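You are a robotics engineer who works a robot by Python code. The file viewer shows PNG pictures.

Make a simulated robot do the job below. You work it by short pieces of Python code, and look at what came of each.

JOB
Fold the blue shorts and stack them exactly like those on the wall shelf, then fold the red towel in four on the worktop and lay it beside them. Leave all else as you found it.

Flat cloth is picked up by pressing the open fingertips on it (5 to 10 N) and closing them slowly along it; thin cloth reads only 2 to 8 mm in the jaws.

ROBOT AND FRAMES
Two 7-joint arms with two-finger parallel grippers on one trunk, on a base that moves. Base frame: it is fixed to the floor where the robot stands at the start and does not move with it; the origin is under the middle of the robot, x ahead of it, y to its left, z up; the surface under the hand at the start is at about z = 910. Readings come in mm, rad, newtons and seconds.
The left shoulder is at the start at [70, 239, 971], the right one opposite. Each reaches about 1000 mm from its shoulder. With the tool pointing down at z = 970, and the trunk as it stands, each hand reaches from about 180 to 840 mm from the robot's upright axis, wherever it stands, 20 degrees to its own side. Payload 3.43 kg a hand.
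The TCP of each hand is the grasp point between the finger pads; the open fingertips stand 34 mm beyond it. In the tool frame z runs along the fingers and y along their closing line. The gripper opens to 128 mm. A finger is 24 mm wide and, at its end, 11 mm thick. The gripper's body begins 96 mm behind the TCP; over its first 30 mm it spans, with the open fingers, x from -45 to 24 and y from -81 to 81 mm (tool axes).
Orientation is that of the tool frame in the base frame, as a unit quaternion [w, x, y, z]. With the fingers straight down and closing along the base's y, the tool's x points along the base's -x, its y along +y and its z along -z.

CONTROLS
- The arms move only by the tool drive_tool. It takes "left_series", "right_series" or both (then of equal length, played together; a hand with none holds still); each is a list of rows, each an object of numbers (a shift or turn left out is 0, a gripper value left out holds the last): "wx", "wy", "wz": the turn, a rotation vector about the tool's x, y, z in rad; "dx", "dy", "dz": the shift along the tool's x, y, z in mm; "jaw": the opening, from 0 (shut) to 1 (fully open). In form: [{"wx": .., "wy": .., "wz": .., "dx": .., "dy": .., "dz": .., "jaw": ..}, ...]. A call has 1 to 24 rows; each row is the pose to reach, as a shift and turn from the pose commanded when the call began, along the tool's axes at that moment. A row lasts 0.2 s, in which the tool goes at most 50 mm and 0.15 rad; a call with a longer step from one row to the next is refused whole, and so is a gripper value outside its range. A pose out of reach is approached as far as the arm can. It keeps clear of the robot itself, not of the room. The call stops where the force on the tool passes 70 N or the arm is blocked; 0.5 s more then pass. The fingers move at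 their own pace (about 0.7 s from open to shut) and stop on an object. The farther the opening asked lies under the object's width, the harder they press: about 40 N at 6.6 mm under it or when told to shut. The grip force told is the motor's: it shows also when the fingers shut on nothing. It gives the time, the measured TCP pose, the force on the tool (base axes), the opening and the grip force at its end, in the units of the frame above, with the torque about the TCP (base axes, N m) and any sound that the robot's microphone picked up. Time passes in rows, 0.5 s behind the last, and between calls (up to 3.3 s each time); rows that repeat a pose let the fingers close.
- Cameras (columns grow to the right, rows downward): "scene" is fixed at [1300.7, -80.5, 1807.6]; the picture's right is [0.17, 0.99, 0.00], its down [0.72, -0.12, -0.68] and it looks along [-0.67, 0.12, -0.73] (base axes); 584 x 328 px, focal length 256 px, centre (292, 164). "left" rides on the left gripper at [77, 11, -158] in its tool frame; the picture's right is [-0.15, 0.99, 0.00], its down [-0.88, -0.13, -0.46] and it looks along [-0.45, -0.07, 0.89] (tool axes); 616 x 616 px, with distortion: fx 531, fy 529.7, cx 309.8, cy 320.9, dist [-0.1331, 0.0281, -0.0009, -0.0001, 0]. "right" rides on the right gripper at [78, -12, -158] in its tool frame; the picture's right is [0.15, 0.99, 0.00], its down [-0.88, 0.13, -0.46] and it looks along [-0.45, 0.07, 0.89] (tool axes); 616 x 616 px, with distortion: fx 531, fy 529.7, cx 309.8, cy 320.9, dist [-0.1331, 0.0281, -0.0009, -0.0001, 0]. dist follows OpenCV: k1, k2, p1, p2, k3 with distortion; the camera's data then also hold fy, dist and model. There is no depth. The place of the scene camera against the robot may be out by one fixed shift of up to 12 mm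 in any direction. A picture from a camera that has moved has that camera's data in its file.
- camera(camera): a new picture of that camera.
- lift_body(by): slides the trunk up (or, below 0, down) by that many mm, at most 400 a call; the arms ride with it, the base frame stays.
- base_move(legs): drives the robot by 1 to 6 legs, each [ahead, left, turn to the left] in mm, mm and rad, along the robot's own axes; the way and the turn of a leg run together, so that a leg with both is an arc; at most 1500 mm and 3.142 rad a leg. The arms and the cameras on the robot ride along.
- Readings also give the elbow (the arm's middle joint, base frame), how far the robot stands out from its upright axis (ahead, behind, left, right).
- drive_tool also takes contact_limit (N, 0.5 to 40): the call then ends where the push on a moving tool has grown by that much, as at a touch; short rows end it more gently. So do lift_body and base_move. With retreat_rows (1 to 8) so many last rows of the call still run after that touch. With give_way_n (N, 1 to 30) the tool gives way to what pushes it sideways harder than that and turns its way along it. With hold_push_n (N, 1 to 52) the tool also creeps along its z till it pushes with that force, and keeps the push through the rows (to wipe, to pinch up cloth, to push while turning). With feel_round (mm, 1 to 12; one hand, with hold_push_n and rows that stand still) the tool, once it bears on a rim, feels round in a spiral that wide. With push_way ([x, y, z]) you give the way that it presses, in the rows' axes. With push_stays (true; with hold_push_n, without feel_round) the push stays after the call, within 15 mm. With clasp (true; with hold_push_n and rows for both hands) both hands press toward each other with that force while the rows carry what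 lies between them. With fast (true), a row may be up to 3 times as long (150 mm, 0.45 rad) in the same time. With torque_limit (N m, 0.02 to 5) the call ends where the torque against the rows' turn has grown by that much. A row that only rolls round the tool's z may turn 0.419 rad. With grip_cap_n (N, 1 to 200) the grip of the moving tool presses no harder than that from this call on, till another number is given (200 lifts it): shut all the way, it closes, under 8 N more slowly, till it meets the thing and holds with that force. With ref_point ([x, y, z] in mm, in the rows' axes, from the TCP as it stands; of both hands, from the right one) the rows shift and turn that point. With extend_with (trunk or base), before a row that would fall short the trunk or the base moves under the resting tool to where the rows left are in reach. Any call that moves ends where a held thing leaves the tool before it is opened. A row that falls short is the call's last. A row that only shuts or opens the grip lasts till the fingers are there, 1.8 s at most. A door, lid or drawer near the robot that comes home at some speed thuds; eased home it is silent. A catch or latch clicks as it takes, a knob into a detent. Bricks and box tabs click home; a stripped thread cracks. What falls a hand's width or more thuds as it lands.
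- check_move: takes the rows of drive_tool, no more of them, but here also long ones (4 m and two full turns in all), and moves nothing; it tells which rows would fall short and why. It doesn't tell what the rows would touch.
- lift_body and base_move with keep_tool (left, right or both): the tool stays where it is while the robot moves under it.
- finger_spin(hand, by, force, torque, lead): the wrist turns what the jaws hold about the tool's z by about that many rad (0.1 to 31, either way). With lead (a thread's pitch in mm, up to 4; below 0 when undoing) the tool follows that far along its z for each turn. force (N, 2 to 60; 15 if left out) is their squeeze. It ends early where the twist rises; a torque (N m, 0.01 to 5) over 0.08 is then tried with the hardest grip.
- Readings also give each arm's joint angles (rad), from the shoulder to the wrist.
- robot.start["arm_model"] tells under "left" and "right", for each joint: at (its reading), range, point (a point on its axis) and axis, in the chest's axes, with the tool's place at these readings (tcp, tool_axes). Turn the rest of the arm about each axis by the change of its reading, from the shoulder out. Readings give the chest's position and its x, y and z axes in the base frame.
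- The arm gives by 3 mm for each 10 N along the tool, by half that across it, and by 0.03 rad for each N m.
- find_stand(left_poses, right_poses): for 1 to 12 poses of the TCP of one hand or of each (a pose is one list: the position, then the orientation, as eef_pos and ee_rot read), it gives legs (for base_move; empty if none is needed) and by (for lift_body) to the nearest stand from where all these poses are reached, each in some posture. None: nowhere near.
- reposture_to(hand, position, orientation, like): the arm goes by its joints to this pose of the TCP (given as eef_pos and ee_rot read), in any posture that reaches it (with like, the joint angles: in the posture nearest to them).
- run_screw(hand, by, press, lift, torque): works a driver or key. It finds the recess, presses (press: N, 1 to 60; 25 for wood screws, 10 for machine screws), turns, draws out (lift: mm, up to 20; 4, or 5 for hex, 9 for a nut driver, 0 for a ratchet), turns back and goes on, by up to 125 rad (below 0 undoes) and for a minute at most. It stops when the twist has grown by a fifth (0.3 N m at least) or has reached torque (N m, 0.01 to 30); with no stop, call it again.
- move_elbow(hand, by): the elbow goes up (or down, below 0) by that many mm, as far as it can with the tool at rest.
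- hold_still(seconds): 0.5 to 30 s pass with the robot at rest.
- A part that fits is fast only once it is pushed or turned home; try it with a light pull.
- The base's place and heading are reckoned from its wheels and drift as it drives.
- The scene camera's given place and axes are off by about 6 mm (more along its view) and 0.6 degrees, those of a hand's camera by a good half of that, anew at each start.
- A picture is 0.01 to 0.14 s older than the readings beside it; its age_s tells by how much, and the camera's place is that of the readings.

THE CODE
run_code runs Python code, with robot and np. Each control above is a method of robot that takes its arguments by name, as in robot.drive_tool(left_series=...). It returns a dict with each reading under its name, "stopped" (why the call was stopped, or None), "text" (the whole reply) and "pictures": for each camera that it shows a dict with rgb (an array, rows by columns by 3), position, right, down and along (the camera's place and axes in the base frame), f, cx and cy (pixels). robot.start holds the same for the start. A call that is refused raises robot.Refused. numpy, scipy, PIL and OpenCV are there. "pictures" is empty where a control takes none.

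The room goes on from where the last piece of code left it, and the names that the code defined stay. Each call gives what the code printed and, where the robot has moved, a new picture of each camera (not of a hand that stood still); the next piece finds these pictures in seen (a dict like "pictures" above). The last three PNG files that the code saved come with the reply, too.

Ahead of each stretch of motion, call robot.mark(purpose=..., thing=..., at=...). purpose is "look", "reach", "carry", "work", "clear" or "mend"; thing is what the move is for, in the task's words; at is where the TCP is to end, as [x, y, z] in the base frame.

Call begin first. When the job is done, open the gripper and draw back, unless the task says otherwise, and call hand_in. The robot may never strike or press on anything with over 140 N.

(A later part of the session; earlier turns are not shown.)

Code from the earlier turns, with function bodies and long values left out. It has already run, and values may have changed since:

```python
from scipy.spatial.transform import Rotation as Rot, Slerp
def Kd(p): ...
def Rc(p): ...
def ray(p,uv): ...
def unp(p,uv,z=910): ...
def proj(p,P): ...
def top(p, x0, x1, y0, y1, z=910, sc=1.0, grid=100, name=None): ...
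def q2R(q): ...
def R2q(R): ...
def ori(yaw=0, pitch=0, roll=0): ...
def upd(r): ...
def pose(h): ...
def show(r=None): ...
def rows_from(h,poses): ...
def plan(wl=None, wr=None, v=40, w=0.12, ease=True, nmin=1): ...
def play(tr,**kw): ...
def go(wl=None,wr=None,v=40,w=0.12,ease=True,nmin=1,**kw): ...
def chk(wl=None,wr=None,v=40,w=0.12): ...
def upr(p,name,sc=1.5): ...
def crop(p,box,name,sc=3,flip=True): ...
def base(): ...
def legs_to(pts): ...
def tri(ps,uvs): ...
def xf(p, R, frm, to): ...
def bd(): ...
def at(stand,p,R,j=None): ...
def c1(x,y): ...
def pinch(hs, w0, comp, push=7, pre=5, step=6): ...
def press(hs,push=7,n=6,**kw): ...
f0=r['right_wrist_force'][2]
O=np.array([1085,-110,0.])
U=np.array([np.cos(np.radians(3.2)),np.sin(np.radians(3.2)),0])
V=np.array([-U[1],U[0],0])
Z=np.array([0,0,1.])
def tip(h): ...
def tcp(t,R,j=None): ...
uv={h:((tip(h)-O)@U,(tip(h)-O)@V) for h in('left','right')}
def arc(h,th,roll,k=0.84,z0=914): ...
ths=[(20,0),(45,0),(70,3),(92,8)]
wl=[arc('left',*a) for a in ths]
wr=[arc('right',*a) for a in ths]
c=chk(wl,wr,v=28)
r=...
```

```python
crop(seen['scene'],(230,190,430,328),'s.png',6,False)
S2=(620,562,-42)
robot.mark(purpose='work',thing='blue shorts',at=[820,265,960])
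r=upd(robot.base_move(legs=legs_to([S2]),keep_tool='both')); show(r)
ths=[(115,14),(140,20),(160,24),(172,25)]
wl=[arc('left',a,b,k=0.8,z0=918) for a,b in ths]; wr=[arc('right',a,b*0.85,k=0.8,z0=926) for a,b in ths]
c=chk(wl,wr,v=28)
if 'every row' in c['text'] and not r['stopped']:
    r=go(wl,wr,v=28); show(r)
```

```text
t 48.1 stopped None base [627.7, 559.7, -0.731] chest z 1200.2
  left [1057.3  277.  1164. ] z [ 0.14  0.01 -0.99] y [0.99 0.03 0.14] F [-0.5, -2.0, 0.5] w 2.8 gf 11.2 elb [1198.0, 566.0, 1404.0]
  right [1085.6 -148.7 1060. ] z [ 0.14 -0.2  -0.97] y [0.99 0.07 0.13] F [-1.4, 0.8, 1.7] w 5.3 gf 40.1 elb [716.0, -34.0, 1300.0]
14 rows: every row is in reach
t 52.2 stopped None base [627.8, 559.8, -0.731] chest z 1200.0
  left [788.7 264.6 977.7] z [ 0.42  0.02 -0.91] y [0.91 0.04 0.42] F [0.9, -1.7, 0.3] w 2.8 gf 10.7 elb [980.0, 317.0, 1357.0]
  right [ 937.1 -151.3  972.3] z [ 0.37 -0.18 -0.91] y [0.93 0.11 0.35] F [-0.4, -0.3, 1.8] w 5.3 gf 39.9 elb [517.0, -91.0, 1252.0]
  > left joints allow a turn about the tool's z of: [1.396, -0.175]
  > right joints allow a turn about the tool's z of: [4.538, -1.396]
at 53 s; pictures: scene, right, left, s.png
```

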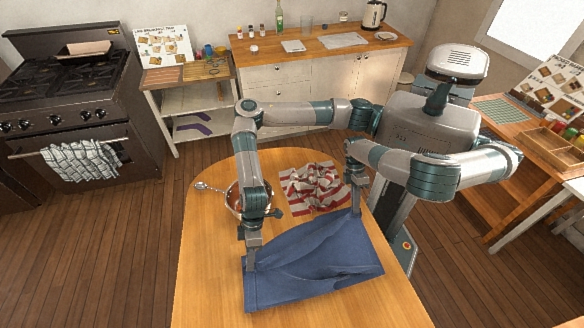

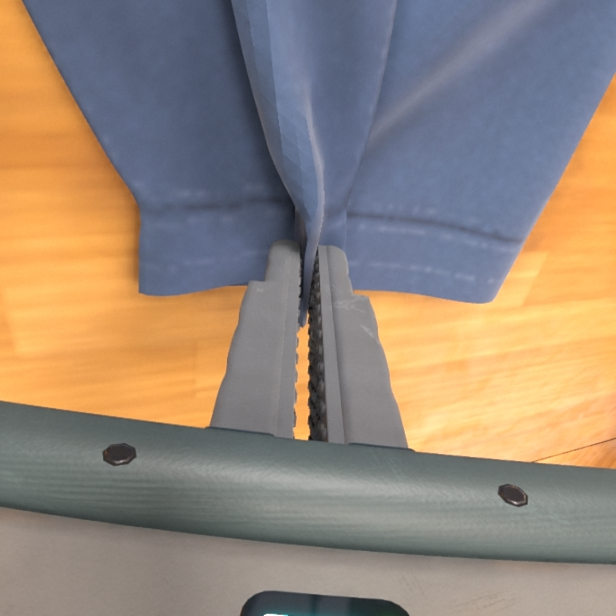

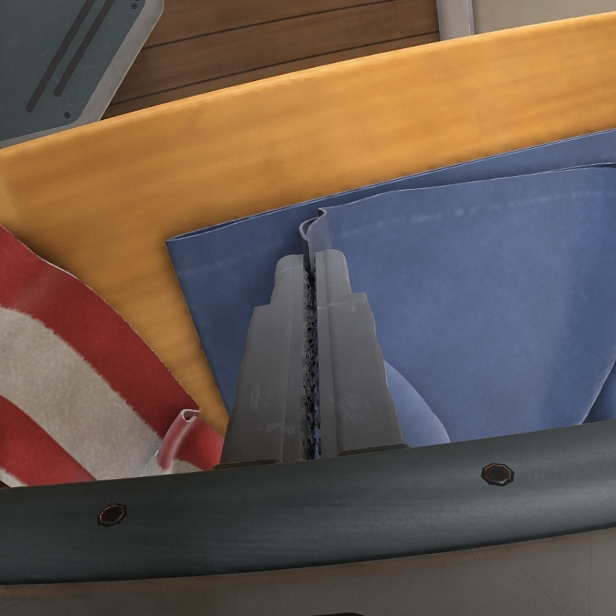

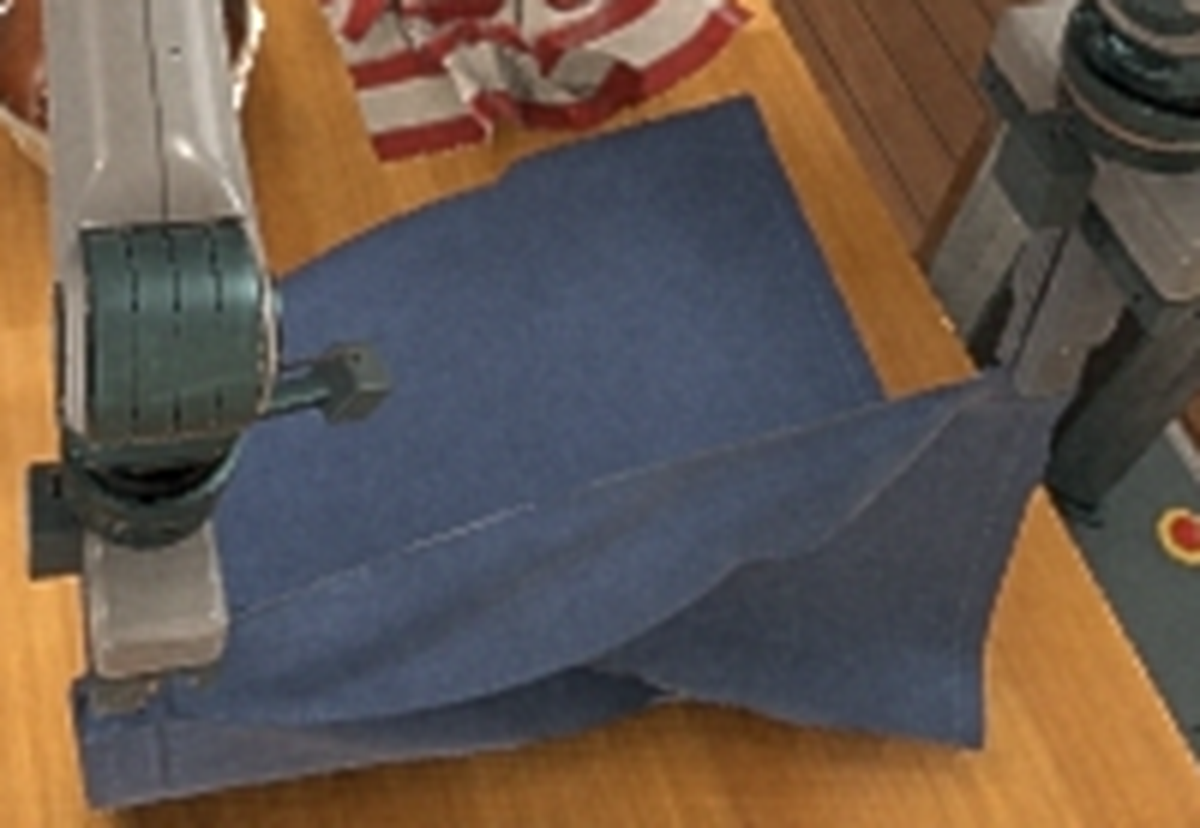

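```python
L6,R6,S6=seen['left'],seen['right'],seen['scene']
crop(S6,(230,190,400,320),'s.png',7,False)
top(S6,680,1160,-250,380,z=920,sc=2,grid=50,name='top.png')
print(unp(L6,[(167,240)],913),unp(R6,[(140,292),(493,303),(523,240),(140,207)],915))
print(tip('left'),tip('right'))
```

```text
[[756.99174146 280.6583002  913.        ]] [[ 890.0594048  -186.17805043  915.        ]
 [1083.91143207 -193.48066305  915.        ]
 [1080.28170969 -150.90615836  915.        ]
 [ 887.7028083  -146.5404914   915.        ]]
[803.01640559 265.21933944 946.8672747 ] [ 949.60491159 -157.58546663  941.31419526]
at 53 s; pictures: s.png, top.png
```

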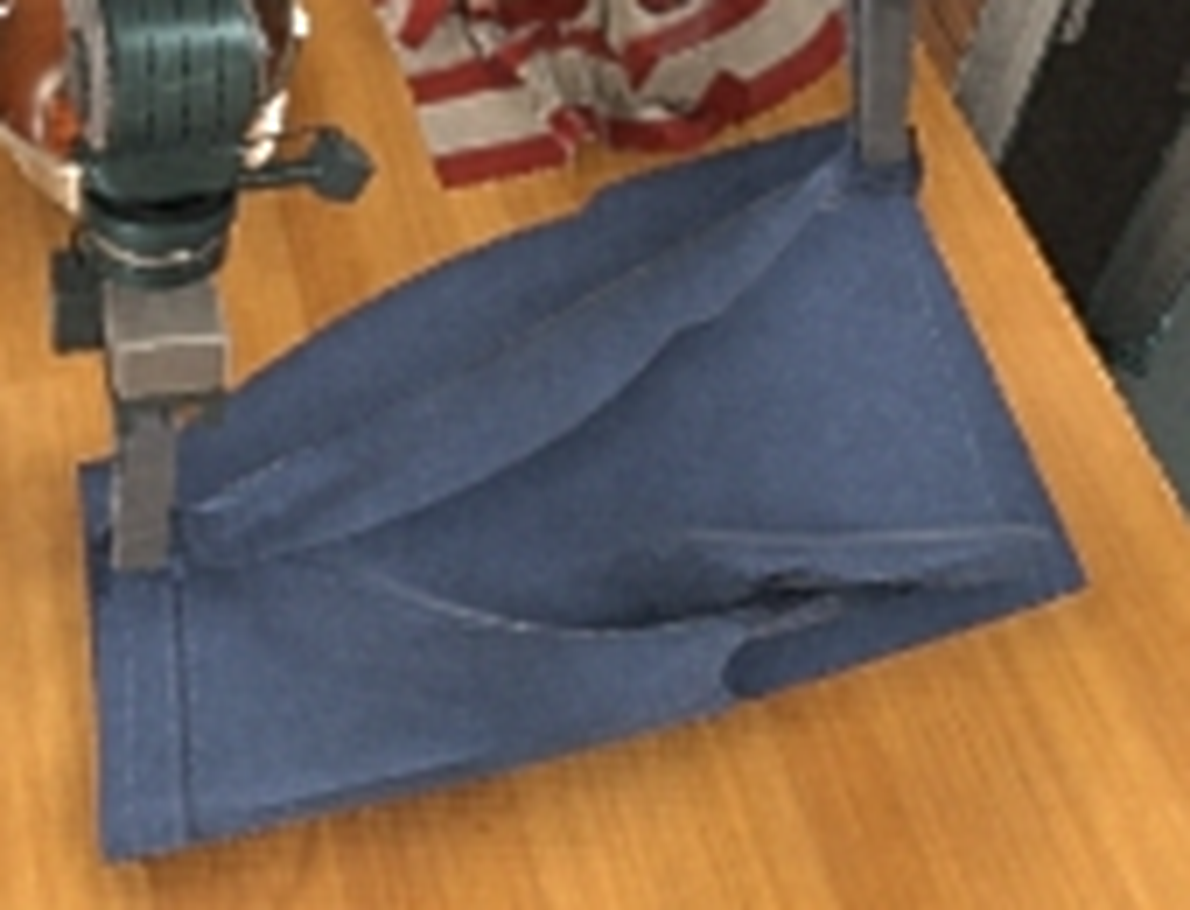

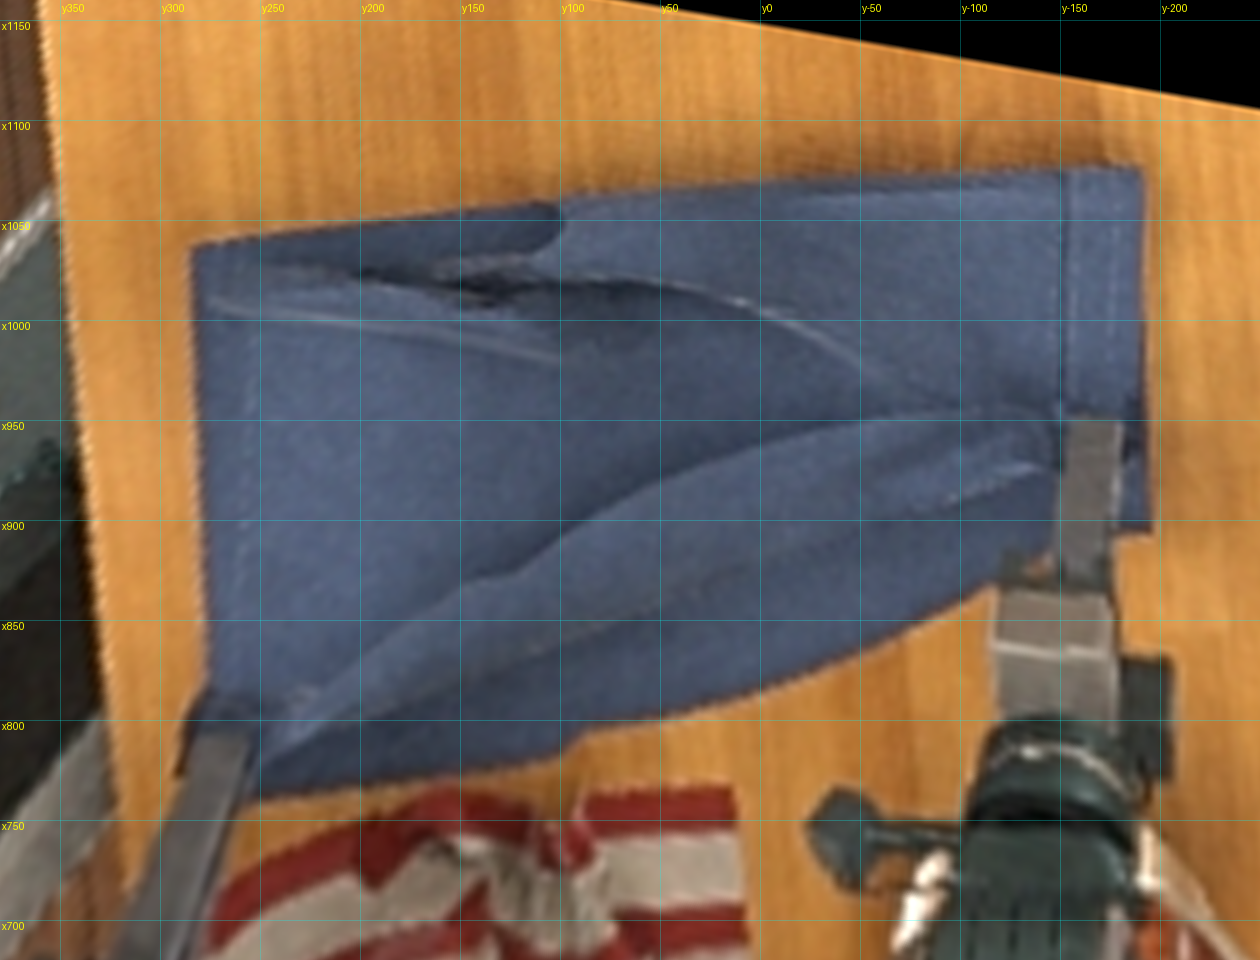

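```python
robot.mark(purpose='work',thing='blue shorts',at=[790,267,962])
wl=[tcp([802,267,930],ori(-88,0,22),0),tcp([800,267,928],ori(-88,0,12),0.12),tcp([786,267,927],ori(-88,0,0),0.28)]
wr=[tcp([946,-156,932],ori(-88,12,18),0),tcp([944,-156,930],ori(-88,12,10),0.12),tcp([931,-156,929],ori(-88,12,0),0.28)]
r=go(wl,wr,v=14,w=0.09); show(r)
```

```text
t 54.6 stopped None base [627.8, 559.8, -0.731] chest z 1200.0
  left [785.9 266.5 960.9] z [ 0. -0. -1.] y [1.   0.03 0.  ] F [-0.5, -1.0, 0.7] w 35.6 gf 0.1 elb [1093.0, 359.0, 1301.9]
  right [ 931.  -150.   962.2] z [ 0.01 -0.2  -0.98] y [ 1.    0.04 -0.  ] F [-1.3, -0.2, 1.6] w 36.3 gf 0.2 elb [597.0, -81.0, 1271.0]
  > left joints allow a turn about the tool's z of: [1.222, -4.887]
  > right joints allow a turn about the tool's z of: [4.538, -1.396]
at 55 s; pictures: scene, right, left
```

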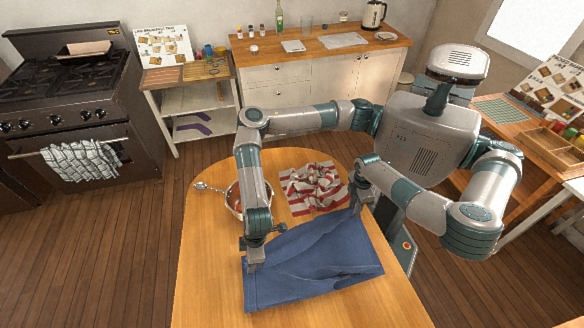

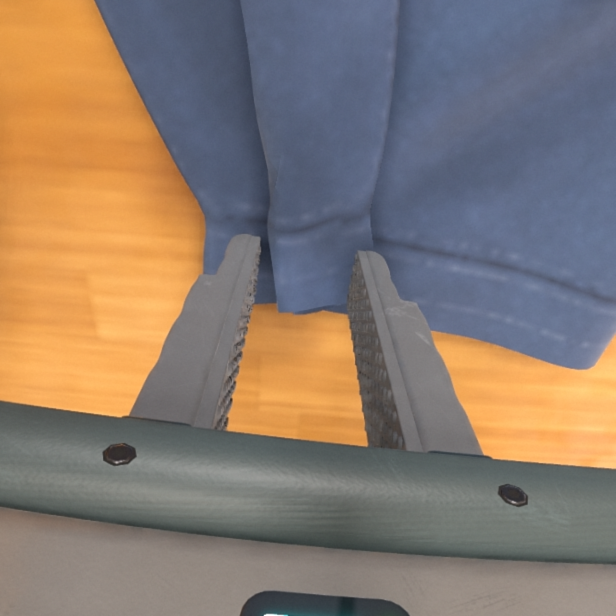

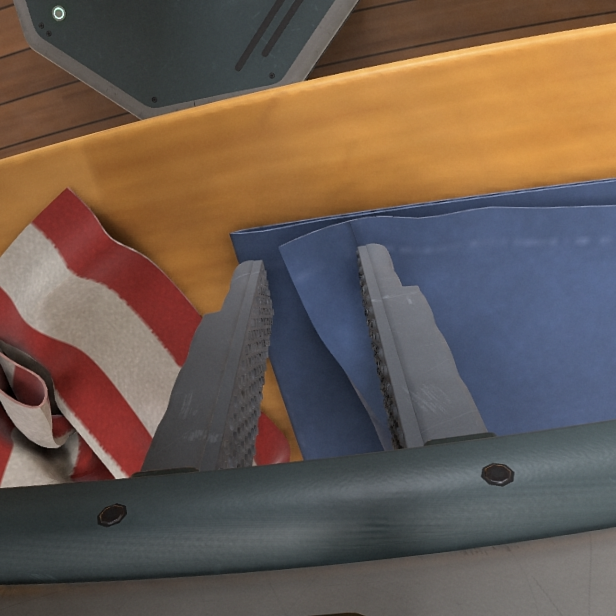

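```python
robot.mark(purpose='work',thing='blue shorts',at=[730,268,975])
wl=[tcp([788,268,917],ori(-88,0,-3),0.28),tcp([765,268,917],ori(-88,0,-3),0.28),tcp([745,268,919],ori(-88,0,-3),0.28),tcp([738,275,975],ori(-88,0,0),0.28)]
wr=[tcp([934,-157,922],ori(-88,12,-3),0.28),tcp([905,-157,922],ori(-88,12,-3),0.28),tcp([882,-157,925],ori(-88,12,-3),0.28),tcp([872,-140,980],ori(-88,12,0),0.28)]
r=go(wl,wr,v=12,contact_limit=None) if False else go(wl,wr,v=12); show(r)
```

```text
t 57.9 stopped None base [627.8, 559.8, -0.731] chest z 1200.7
  left [ 738.4  275.2 1009.1] z [-0.  0. -1.] y [ 1.    0.03 -0.  ] F [0.2, -0.9, 0.9] w 35.6 gf 0.1 elb [1058.0, 345.0, 1332.0]
  right [ 871.8 -132.1 1012.8] z [ 0.01 -0.21 -0.98] y [1.   0.03 0.  ] F [-0.9, -0.6, 1.6] w 36.3 gf 0.1 elb [534.0, -83.0, 1297.0]
  > left joints allow a turn about the tool's z of: [1.396, -3.491]
  > right joints allow a turn about the tool's z of: [4.363, -1.396]
at 58 s; pictures: scene, right, left
```

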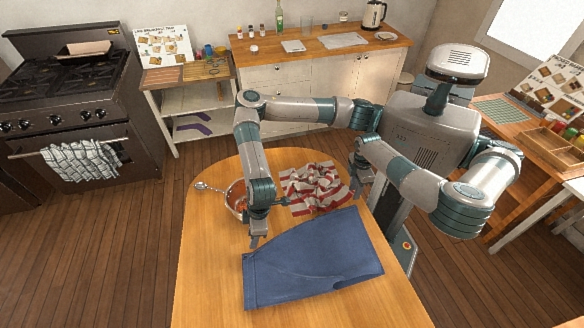

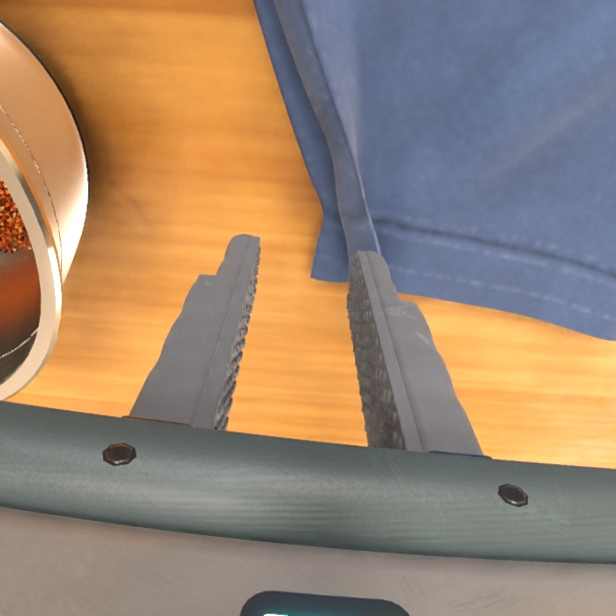

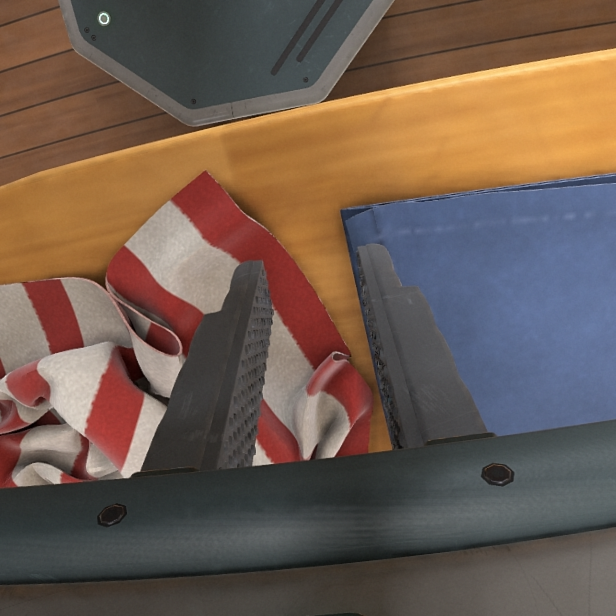

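```python
L7,R7,S7=seen['left'],seen['right'],seen['scene']
# average several scene pictures to cut grain
def avg(cam,n=4):
    ps=[robot.camera(camera=cam)['pictures'][cam] for _ in range(n)]
    p=dict(ps[0]); p['rgb']=np.mean([q['rgb'] for q in ps],axis=0).astype(np.uint8); return p
S7=avg('scene')
crop(S7,(230,190,400,320),'s.png',7,False)
top(S7,680,1160,-250,380,z=916,sc=2,grid=50,name='top.png')
top(R7,780,1100,-250,50,z=916,sc=3,grid=50,name='tr.png')
```

```text
at 58 s; pictures: s.png, top.png, tr.png
```

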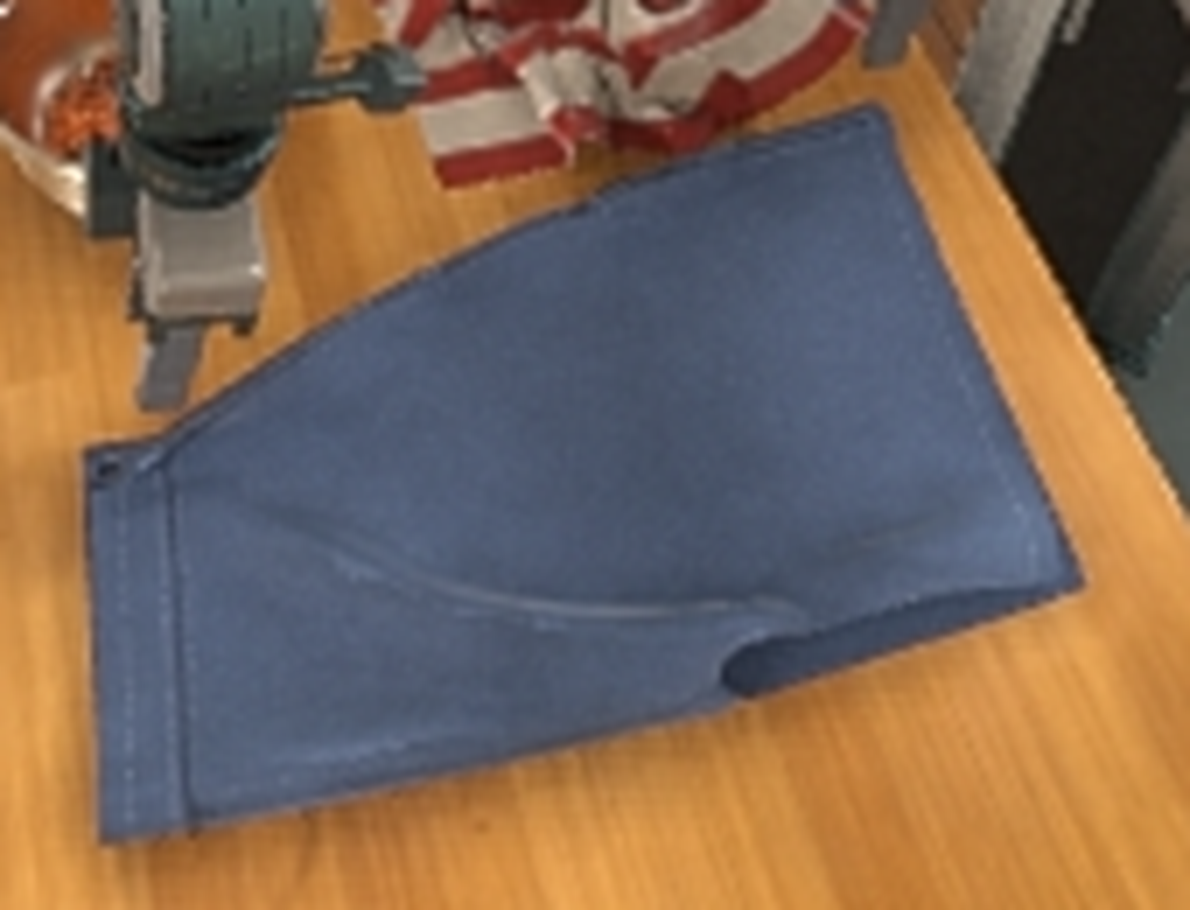

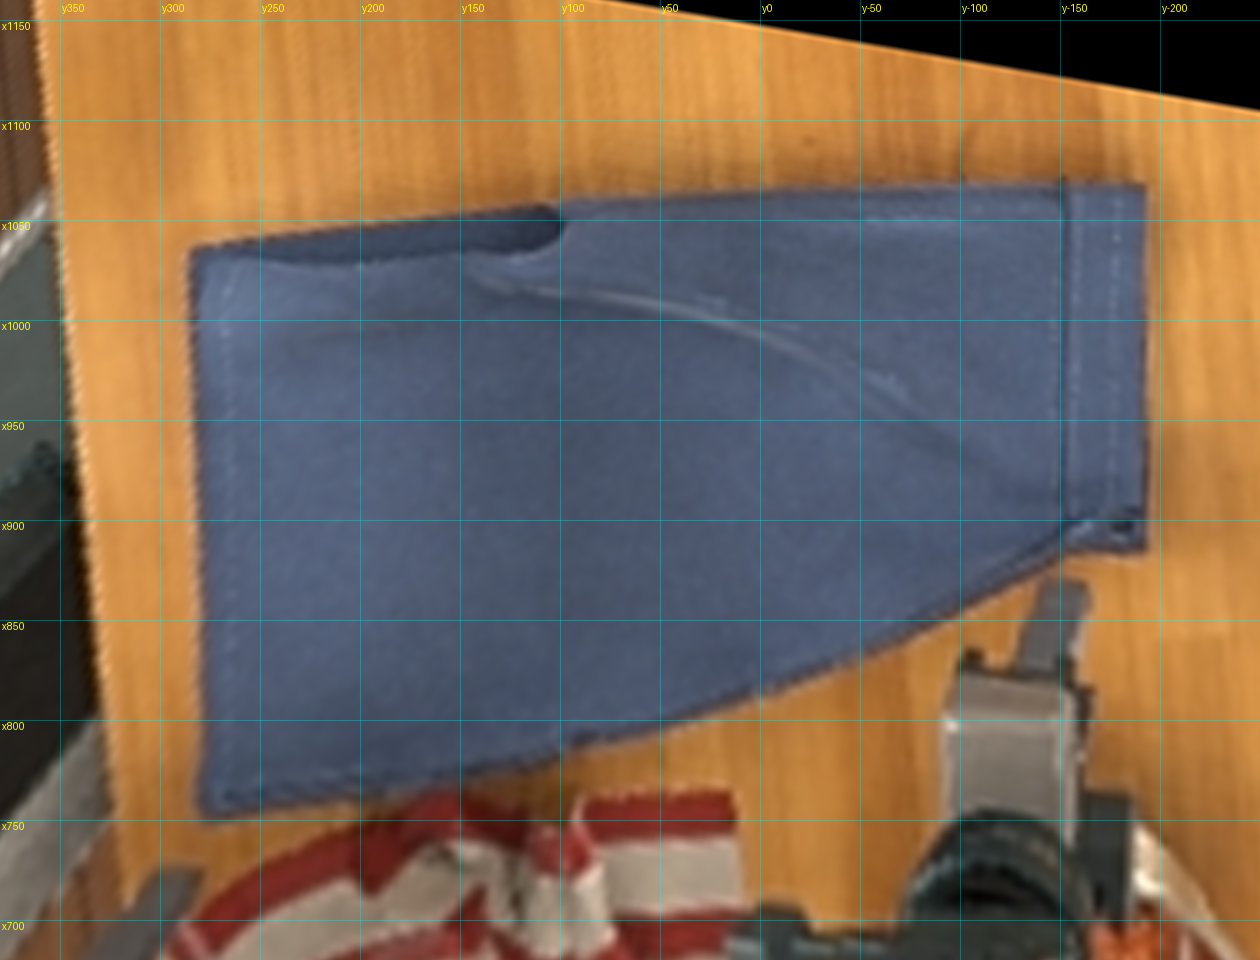

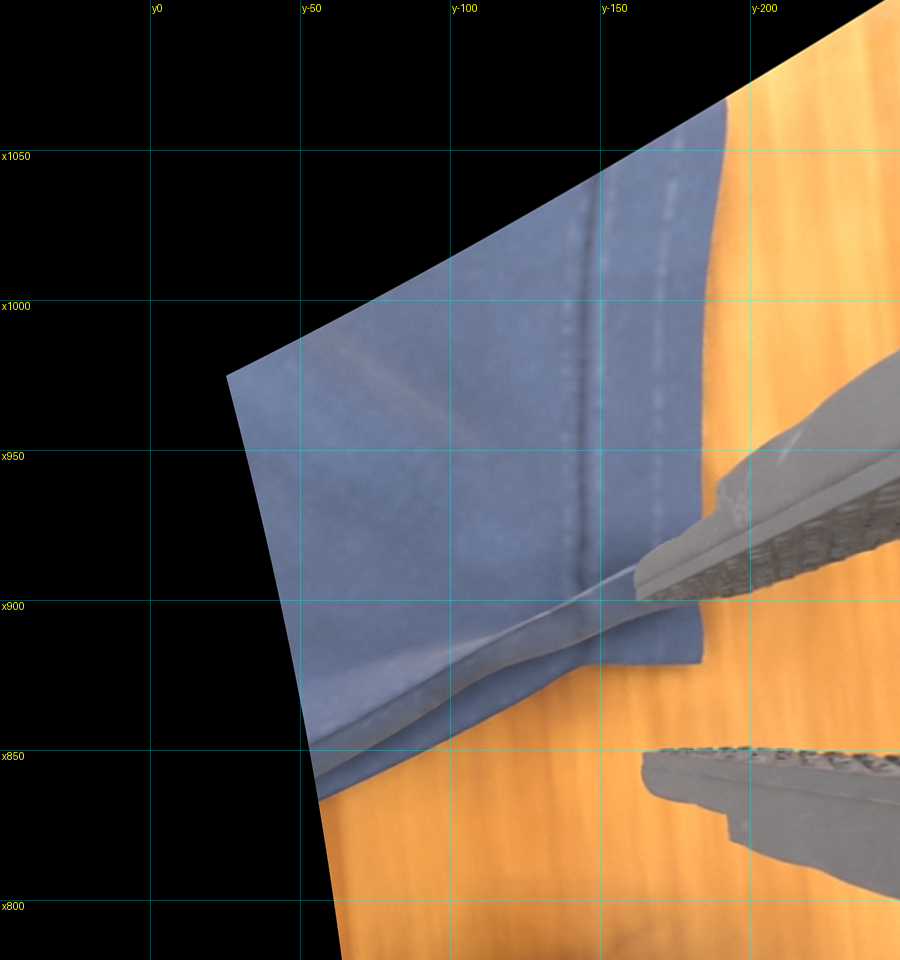

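```python
jw=76/128
PL=np.array([1030,72.5]); PR=np.array([826,67.]); pt=-5
wl=[([950,230,1040],ori(-40,0),jw),tcp([*PL,975],ori(1.5,pt),jw)]
wr=[([830,-50,1025],ori(-130,3),jw),tcp([*PR,975],ori(-178.5,pt),jw)]
chk(wl,wr)
wl2=wl+[tcp([*PL,915],ori(1.5,pt),0),tcp([PL[0]+30,PL[1],1215],ori(1.5,pt),0)]
wr2=wr+[tcp([*PR,915],ori(-178.5,pt),0),tcp([PR[0]+30,PR[1],1215],ori(-178.5,pt),0)]
chk(wl2,wr2)
# stack frame: F = front-left corner of the fold edge, Dv = depth direction, Lv = toward the left
ang=5.4; F=np.array([1301,749,0.]); Dv=np.array([np.cos(np.radians(ang)),np.sin(np.radians(ang)),0]); Lv=np.array([-Dv[1],Dv[0],0])
def lay(d,h,tilt,j=None,off=30,sep=204):
    tl=F-Lv*off+Dv*d+Z*(943+h); tr_=tl-Lv*sep
    Rt=Rot.from_rotvec(-Lv*np.radians(tilt))
    return tcp(tl,Rt*ori(90+ang,pt),j),tcp(tr_,Rt*ori(-90+ang,pt),j)
S3_=(740,580,5)
seq=[lay(60,280,15),lay(240,260,45),lay(205,180,50),lay(120,90,60),lay(32,20,70)]
wl3=wl2+[at(S3_,*a[0]) for a in seq]; wr3=wr2+[at(S3_,*a[1]) for a in seq]
chk(wl3,wr3); print(seq[-1][0][1].as_matrix().round(2),seq[-1][1][1].as_matrix().round(2))
```

```text
16 rows: every row is in reach
47 rows: every row is in reach
55 rows: left hand would fall short: row 24 (row 24: joint 3, 5 at its end (1 is at the shoulder); short by 24.0 mm and 0.035 rad; another posture of the arm reaches the last pose; with extend_with the robot looks for a place from which the rows are in reach)
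right hand would fall short: row 23, 24 (row 23: joint 5 at its end (1 is at the shoulder); short by 20.0 mm and 0.035 rad; another posture of the arm reaches the last pose; with extend_with the robot looks for a place from which the rows are in reach)
[[ 0.01 -0.34  0.94]
 [-1.   -0.03  0.  ]
 [ 0.03 -0.94 -0.34]] [[-0.18  0.34  0.92]
 [ 0.98  0.03  0.17]
 [ 0.03  0.94 -0.34]]
at 58 s; pictures: scene
```

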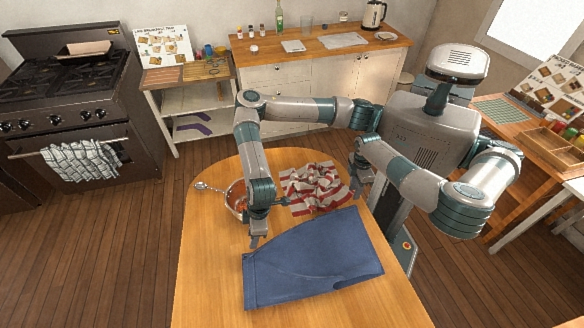

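```python
def up(a,dz): return (a[0]+Z*dz,a[1],a[2])
for dz in(0,80,150):
  for X in(680,760):
    for T in(55,65):
        S3_=(X,580,5)
        seq=[lay(60,280,15),lay(240,260,40),lay(205,180,42),lay(120,90,T-8),lay(32,20,T),lay(-40,45,T)]
        print(dz,X,T,end=' ')
        chk([wl2[1],wl2[3]]+[up(at(S3_,*a[0]),dz) for a in seq],[wr2[1],wr2[3]]+[up(at(S3_,*a[1]),dz) for a in seq])
```

```text
0 680 55 52 rows: every row is in reach
0 680 65 52 rows: right hand would fall short: row 22, 23, 24 (row 22: joint 5 at its end (1 is at the shoulder); short by 3.0 mm and 0.0 rad; the last pose is in reach with the trunk moved by 50.0 mm; with extend_with the robot looks for a place from which the rows are in reach)
0 760 55 52 rows: left hand would fall short: row 23, 24 (row 23: joint 4 at its end (1 is at the shoulder); short by 6.0 mm and 0.0 rad; the last pose is in reach with the trunk moved by 150.0 mm; with extend_with the robot looks for a place from which the rows are in reach)
right hand would fall short: row 23, 24 (row 23: joint 4 at its end (1 is at the shoulder); short by 14.0 mm and 0.017 rad; the last pose is in reach with the trunk moved by 250.0 mm; with extend_with the robot looks for a place from which the rows are in reach)
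0 760 65 52 rows: left hand would fall short: row 23, 24 (row 23: joint 4, 5 at its end (1 is at the shoulder); short by 15.0 mm and 0.017 rad; the last pose is in reach with the trunk moved by 150.0 mm; with extend_with the robot looks for a place from which the rows are in reach)
right hand would fall short: row 23, 24 (row 23: joint 3, 5 at its end (1 is at the shoulder); short by 47.0 mm and 0.035 rad; the last pose is in reach with the trunk moved by 200.0 mm; with extend_with the robot looks for a place from which the rows are in reach)
80 680 55 49 rows: every row is in reach
80 680 65 49 rows: left hand would fall short: row 24 (row 24: joint 4 at its end (1 is at the shoulder); short by 4.0 mm and 0.0 rad; the last pose is in reach with the trunk moved by 50.0 mm; with extend_with the robot looks for a place from which the rows are in reach)
right hand would fall short: row 24 (row 24: joint 4 at its end (1 is at the shoulder); short by 18.0 mm and 0.0 rad; the last pose is in reach with the trunk moved by 150.0 mm; with extend_with the robot looks for a place from which the rows are in reach)
80 760 55 49 rows: left hand would fall short: row 23, 24 (row 23: joint 4 at its end (1 is at the shoulder); short by 13.0 mm and 0.017 rad; the last pose is in reach with the trunk moved by -200.0 mm; with extend_with the robot looks for a place from which the rows are in reach)
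right hand would fall short: row 23, 24 (row 23: joint 4 at its end (1 is at the shoulder); short by 20.0 mm and 0.017 rad; the last pose is in reach with the trunk moved by -200.0 mm; with extend_with the robot looks for a place from which the rows are in reach)
80 760 65 49 rows: left hand would fall short: row 23, 24 (row 23: joint 4 at its end (1 is at the shoulder); short by 34.0 mm and 0.035 rad; the last pose is in reach with the trunk moved by 200.0 mm; with extend_with the robot looks for a place from which the rows are in reach)
right hand would fall short: row 23, 24 (row 23: joint 4 at its end (1 is at the shoulder); short by 41.0 mm and 0.052 rad; the last pose is in reach with the trunk moved by -250.0 mm; with extend_with the robot looks for a place from which the rows are in reach)
150 680 55 48 rows: every row is in reach
150 680 65 48 rows: right hand would fall short: row 24 (row 24: joint 4 at its end (1 is at the shoulder); short by 16.0 mm and 0.0 rad; the last pose is in reach with the trunk moved by -150.0 mm; with extend_with the robot looks for a place from which the rows are in reach)
150 760 55 49 rows: left hand would fall short: row 23, 24 (row 23: joint 4 at its end (1 is at the shoulder); short by 5.0 mm and 0.0 rad; the last pose is in reach with the trunk moved by -100.0 mm; with extend_with the robot looks for a place from which the rows are in reach)
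right hand would fall short: row 23, 24 (row 23: joint 4 at its end (1 is at the shoulder); short by 11.0 mm and 0.017 rad; the last pose is in reach with the trunk moved by -150.0 mm; with extend_with the robot looks for a place from which the rows are in reach)
150 760 65 48 rows: left hand would fall short: row 23, 24 (row 23: joint 4 at its end (1 is at the shoulder); short by 32.0 mm and 0.035 rad; the last pose is in reach with the trunk moved by -200.0 mm; with extend_with the robot looks for a place from which the rows are in reach)
right hand would fall short: row 23, 24 (row 23: joint 4 at its end (1 is at the shoulder); short by 39.0 mm and 0.035 rad; the last pose is in reach with the trunk moved by -200.0 mm; with extend_with the robot looks for a place from which the rows are in reach)
at 58 s; pictures: scene
```

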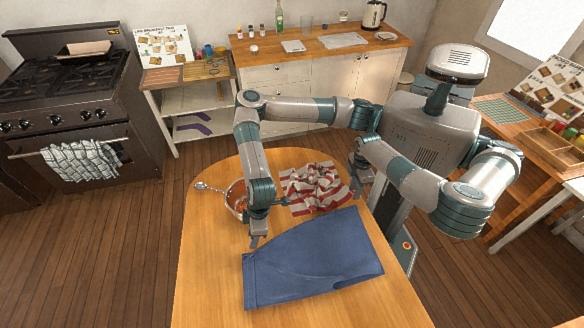

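```python
robot.mark(purpose='reach',thing='blue shorts',at=[1030,72,1009])
r=go(wl,wr,w=0.135); show(r)
```

```text
t 61.5 stopped None base [627.8, 559.8, -0.731] chest z 1199.9
  left [1033.9   73.3 1009.6] z [-0.09 -0.   -1.  ] y [-0.03  1.   -0.  ] F [0.7, -0.3, -1.0] w 75.6 gf 0.0 elb [1143.0, 401.0, 1296.0]
  right [ 822.9   67.2 1008.7] z [ 0.09  0.   -1.  ] y [ 0.02 -1.    0.  ] F [-2.5, -1.2, 4.0] w 76.3 gf 0.0 elb [503.0, -79.0, 1309.0]
  > left joints allow a turn about the tool's z of: [1.745, -4.538]
  > right joints allow a turn about the tool's z of: [2.443, -3.491]
at 61 s; pictures: scene, right, left
```

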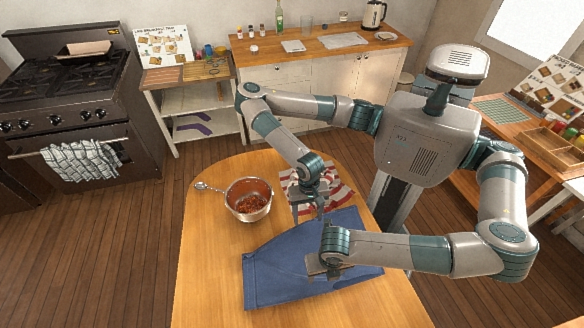

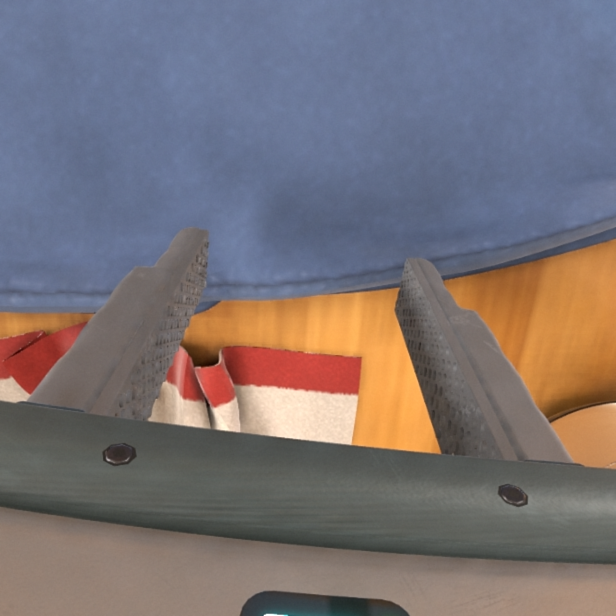

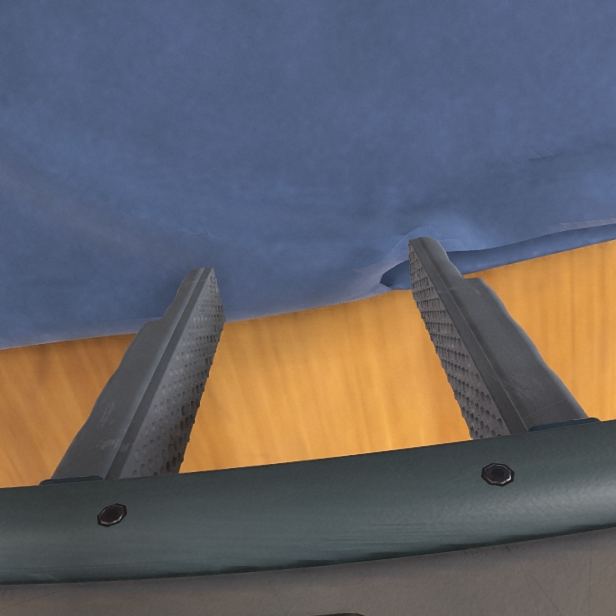

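```python
L8,R8=seen['left'],seen['right']
print(unp(L8,[(300,309),(380,283),(500,247)],918).round(),unp(R8,[(300,296),(420,283)],917).round())
PL=np.array([1024,72.]); PR=np.array([822,67.])
robot.mark(purpose='reach',thing='blue shorts',at=[1027,72,950])
r=go([tcp([*PL,920],ori(1.5,pt),jw)],[tcp([*PR,919],ori(-178.5,pt),jw)],v=20); show(r)
fl,fr=r['left_wrist_force'][2],r['right_wrist_force'][2]
robot.mark(purpose='work',thing='blue shorts',at=[1027,72,949])
r=press(['left','right'],10.5,7); show(r)
if r['left_wrist_force'][2]-fl>4 and r['right_wrist_force'][2]-fr>4:
    r=pinch(['left','right'],76,dict(left=0,right=0),push=10.5,pre=1); show(r)
```

```text
[[1067.   61.  918.]
 [1057.  104.  918.]
 [1045.  165.  918.]] [[798.  66. 917.]
 [815.   7. 917.]]
t 62.8 stopped None base [627.8, 559.8, -0.731] chest z 1199.7
  left [1026.7   72.1  953.7] z [-0.09  0.   -1.  ] y [-0.03  1.    0.  ] F [0.1, 0.0, 0.1] w 75.6 gf 0.3 elb [1143.0, 392.0, 1263.0]
  right [818.8  66.  952.2] z [ 0.09  0.   -1.  ] y [ 0.03 -1.   -0.  ] F [-2.5, -0.6, 4.5] w 76.3 gf 0.1 elb [510.0, -86.0, 1281.0]
  > left joints allow a turn about the tool's z of: [1.745, -4.538]
  > right joints allow a turn about the tool's z of: [2.269, -3.491]
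t 64.7 stopped None base [627.8, 559.8, -0.731] chest z 1199.9
  left [1026.3   72.4  949.1] z [-0.08 -0.   -1.  ] y [-0.03  1.   -0.  ] F [1.0, 0.2, 10.1] w 75.6 gf 0.2 elb [1142.0, 392.0, 1260.0]
  right [819.   66.6 949.1] z [ 0.09  0.   -1.  ] y [ 0.03 -1.   -0.  ] F [-3.4, -1.4, 8.5] w 76.3 gf 0.1 elb [511.0, -86.0, 1279.0]
  > left joints allow a turn about the tool's z of: [1.745, -4.538]
  > right joints allow a turn about the tool's z of: [2.269, -3.491]
at 65 s; pictures: scene, right, left
```

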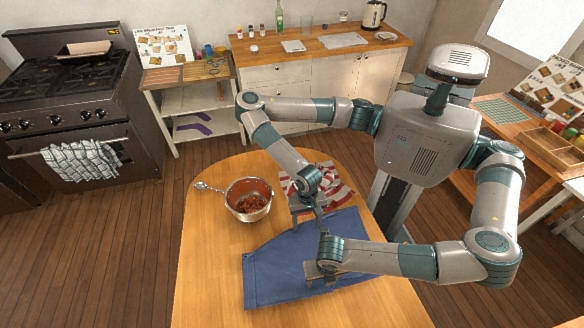

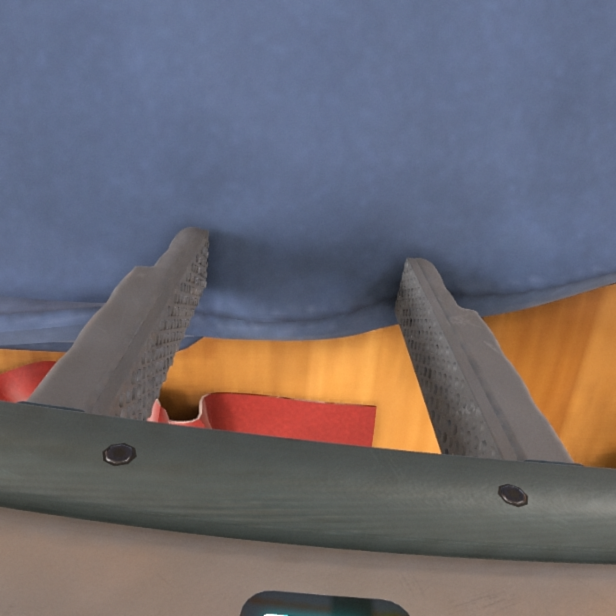

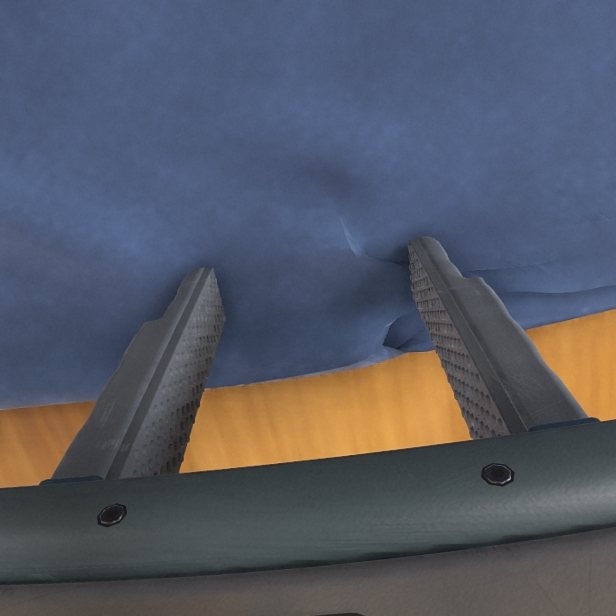

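```python
def pinch(hs,w0,comp,push=7,pre=5,step=6,last=18):
    ws=list(np.arange(w0-step,last,-step))+[0,0,0]
    a={}
    for h in hs:
        rows=[dict(dz=0.0) for _ in range(pre)]
        for w in ws: rows.append(dict(dy=float(comp[h]*(w0-max(w,8))/2),jaw=float(w/128)))
        a[h+'_series']=rows
    return upd(robot.drive_tool(**a,hold_push_n=push))
r=pinch(['left','right'],76,dict(left=0,right=0),push=11,pre=3); show(r)
```

```text
t 69.0 stopped stopped in row 10 (left hand): the held thing left the tool; the commanded pose is now the measured one base [627.8, 559.8, -0.731] chest z 1199.5
  left [1026.4   71.7  950. ] z [-0.09  0.   -1.  ] y [-0.03  1.    0.01] F [-0.2, 1.4, 4.1] w 31.9 gf 1.7 elb [1142.0, 391.0, 1259.0]
  right [819.9  66.5 949.5] z [ 0.09  0.01 -1.  ] y [ 0.03 -1.   -0.  ] F [-2.6, -1.4, 6.8] w 35.0 gf 0.2 elb [511.0, -86.0, 1278.0]
  > left joints allow a turn about the tool's z of: [1.745, -4.538]
  > right joints allow a turn about the tool's z of: [2.443, -3.491]
  > stopped in row 10 (left hand): the held thing left the tool; the commanded pose is now the measured one
at 69 s; pictures: scene, right, left
```

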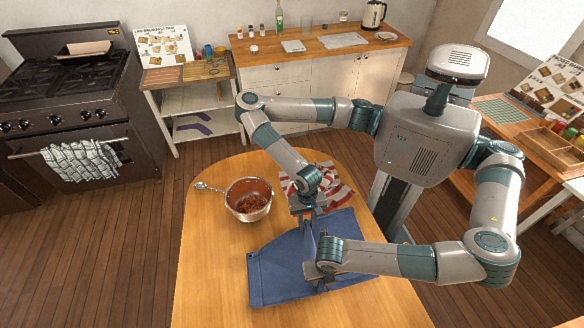

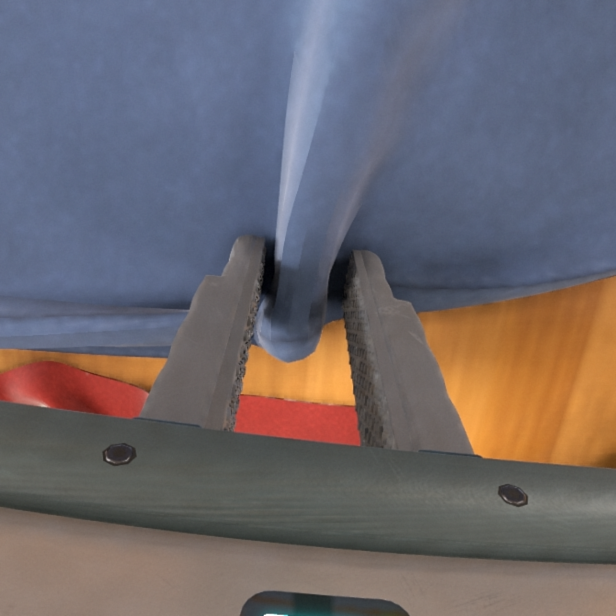

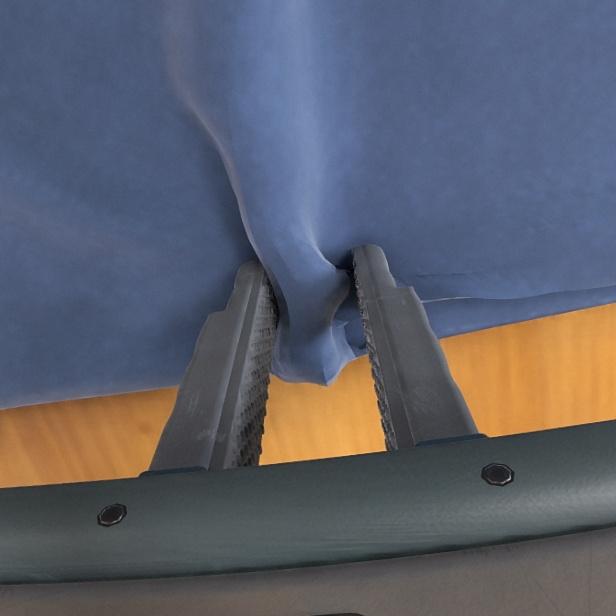

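```python
r=pinch(['left','right'],33,dict(left=0,right=0),push=11,pre=2); show(r)
```

```text
t 71.5 stopped None base [627.8, 559.8, -0.731] chest z 1199.8
  left [1025.8   72.3  950.7] z [-0.08 -0.   -1.  ] y [-0.03  1.    0.  ] F [-0.3, 1.5, 10.3] w 10.8 gf 36.5 elb [1142.0, 391.0, 1260.0]
  right [820.7  66.4 951.4] z [ 0.09 -0.01 -1.  ] y [ 0.03 -1.    0.01] F [-2.6, -3.4, 12.6] w 8.7 gf 38.2 elb [512.0, -86.0, 1278.0]
  > left joints allow a turn about the tool's z of: [1.745, -4.538]
  > right joints allow a turn about the tool's z of: [2.443, -3.491]
at 72 s; pictures: scene, right, left
```

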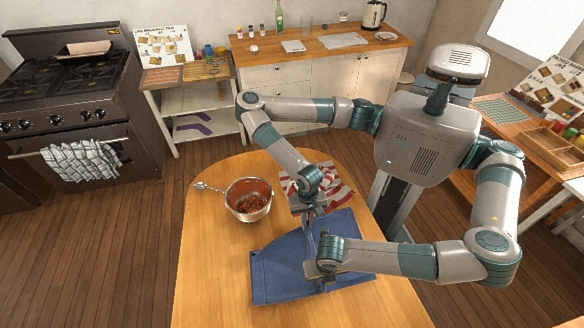

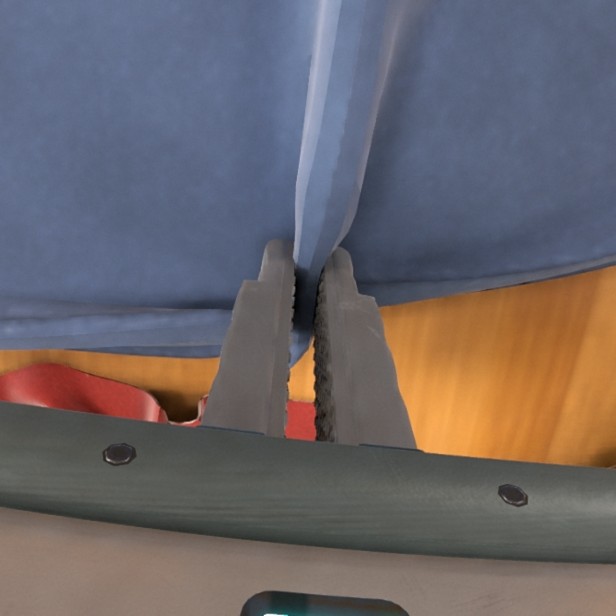

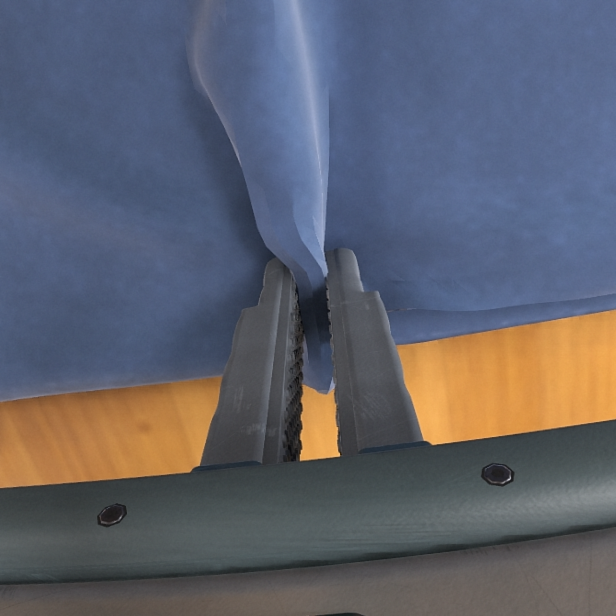

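```python
tl0,tr0=tip('left'),tip('right'); print(tl0,tr0)
robot.mark(purpose='carry',thing='blue shorts',at=[1055,72,1249])
r=go([tcp(tl0+[10,0,60],ori(1.5,pt),0),tcp(tl0+[30,0,298],ori(1.5,pt),0)],[tcp(tr0+[10,0,60],ori(-178.5,pt),0),tcp(tr0+[30,0,298],ori(-178.5,pt),0)],v=24); show(r)
S9=avg('scene'); crop(S9,(230,130,430,320),'s.png',6,False)
```

```text
[1023.01461531   72.25538923  916.81431509] [823.82783224  66.17527245 917.54492412]
t 75.0 stopped None base [627.8, 559.8, -0.731] chest z 1199.8
  left [1057.6   70.7 1242.5] z [-0.09  0.   -1.  ] y [-0.02  1.    0.01] F [-0.5, 0.0, -2.9] w 10.2 gf 34.2 elb [1091.0, 403.0, 1398.0]
  right [ 851.2   63.  1246.1] z [ 0.09  0.01 -1.  ] y [ 0.03 -1.   -0.  ] F [-2.2, -0.5, 2.7] w 8.7 gf 38.5 elb [513.0, -36.0, 1416.0]
  > left joints allow a turn about the tool's z of: [1.571, -4.712]
  > right joints allow a turn about the tool's z of: [2.967, -3.491]
at 78 s; pictures: scene, right, left, s.png
```

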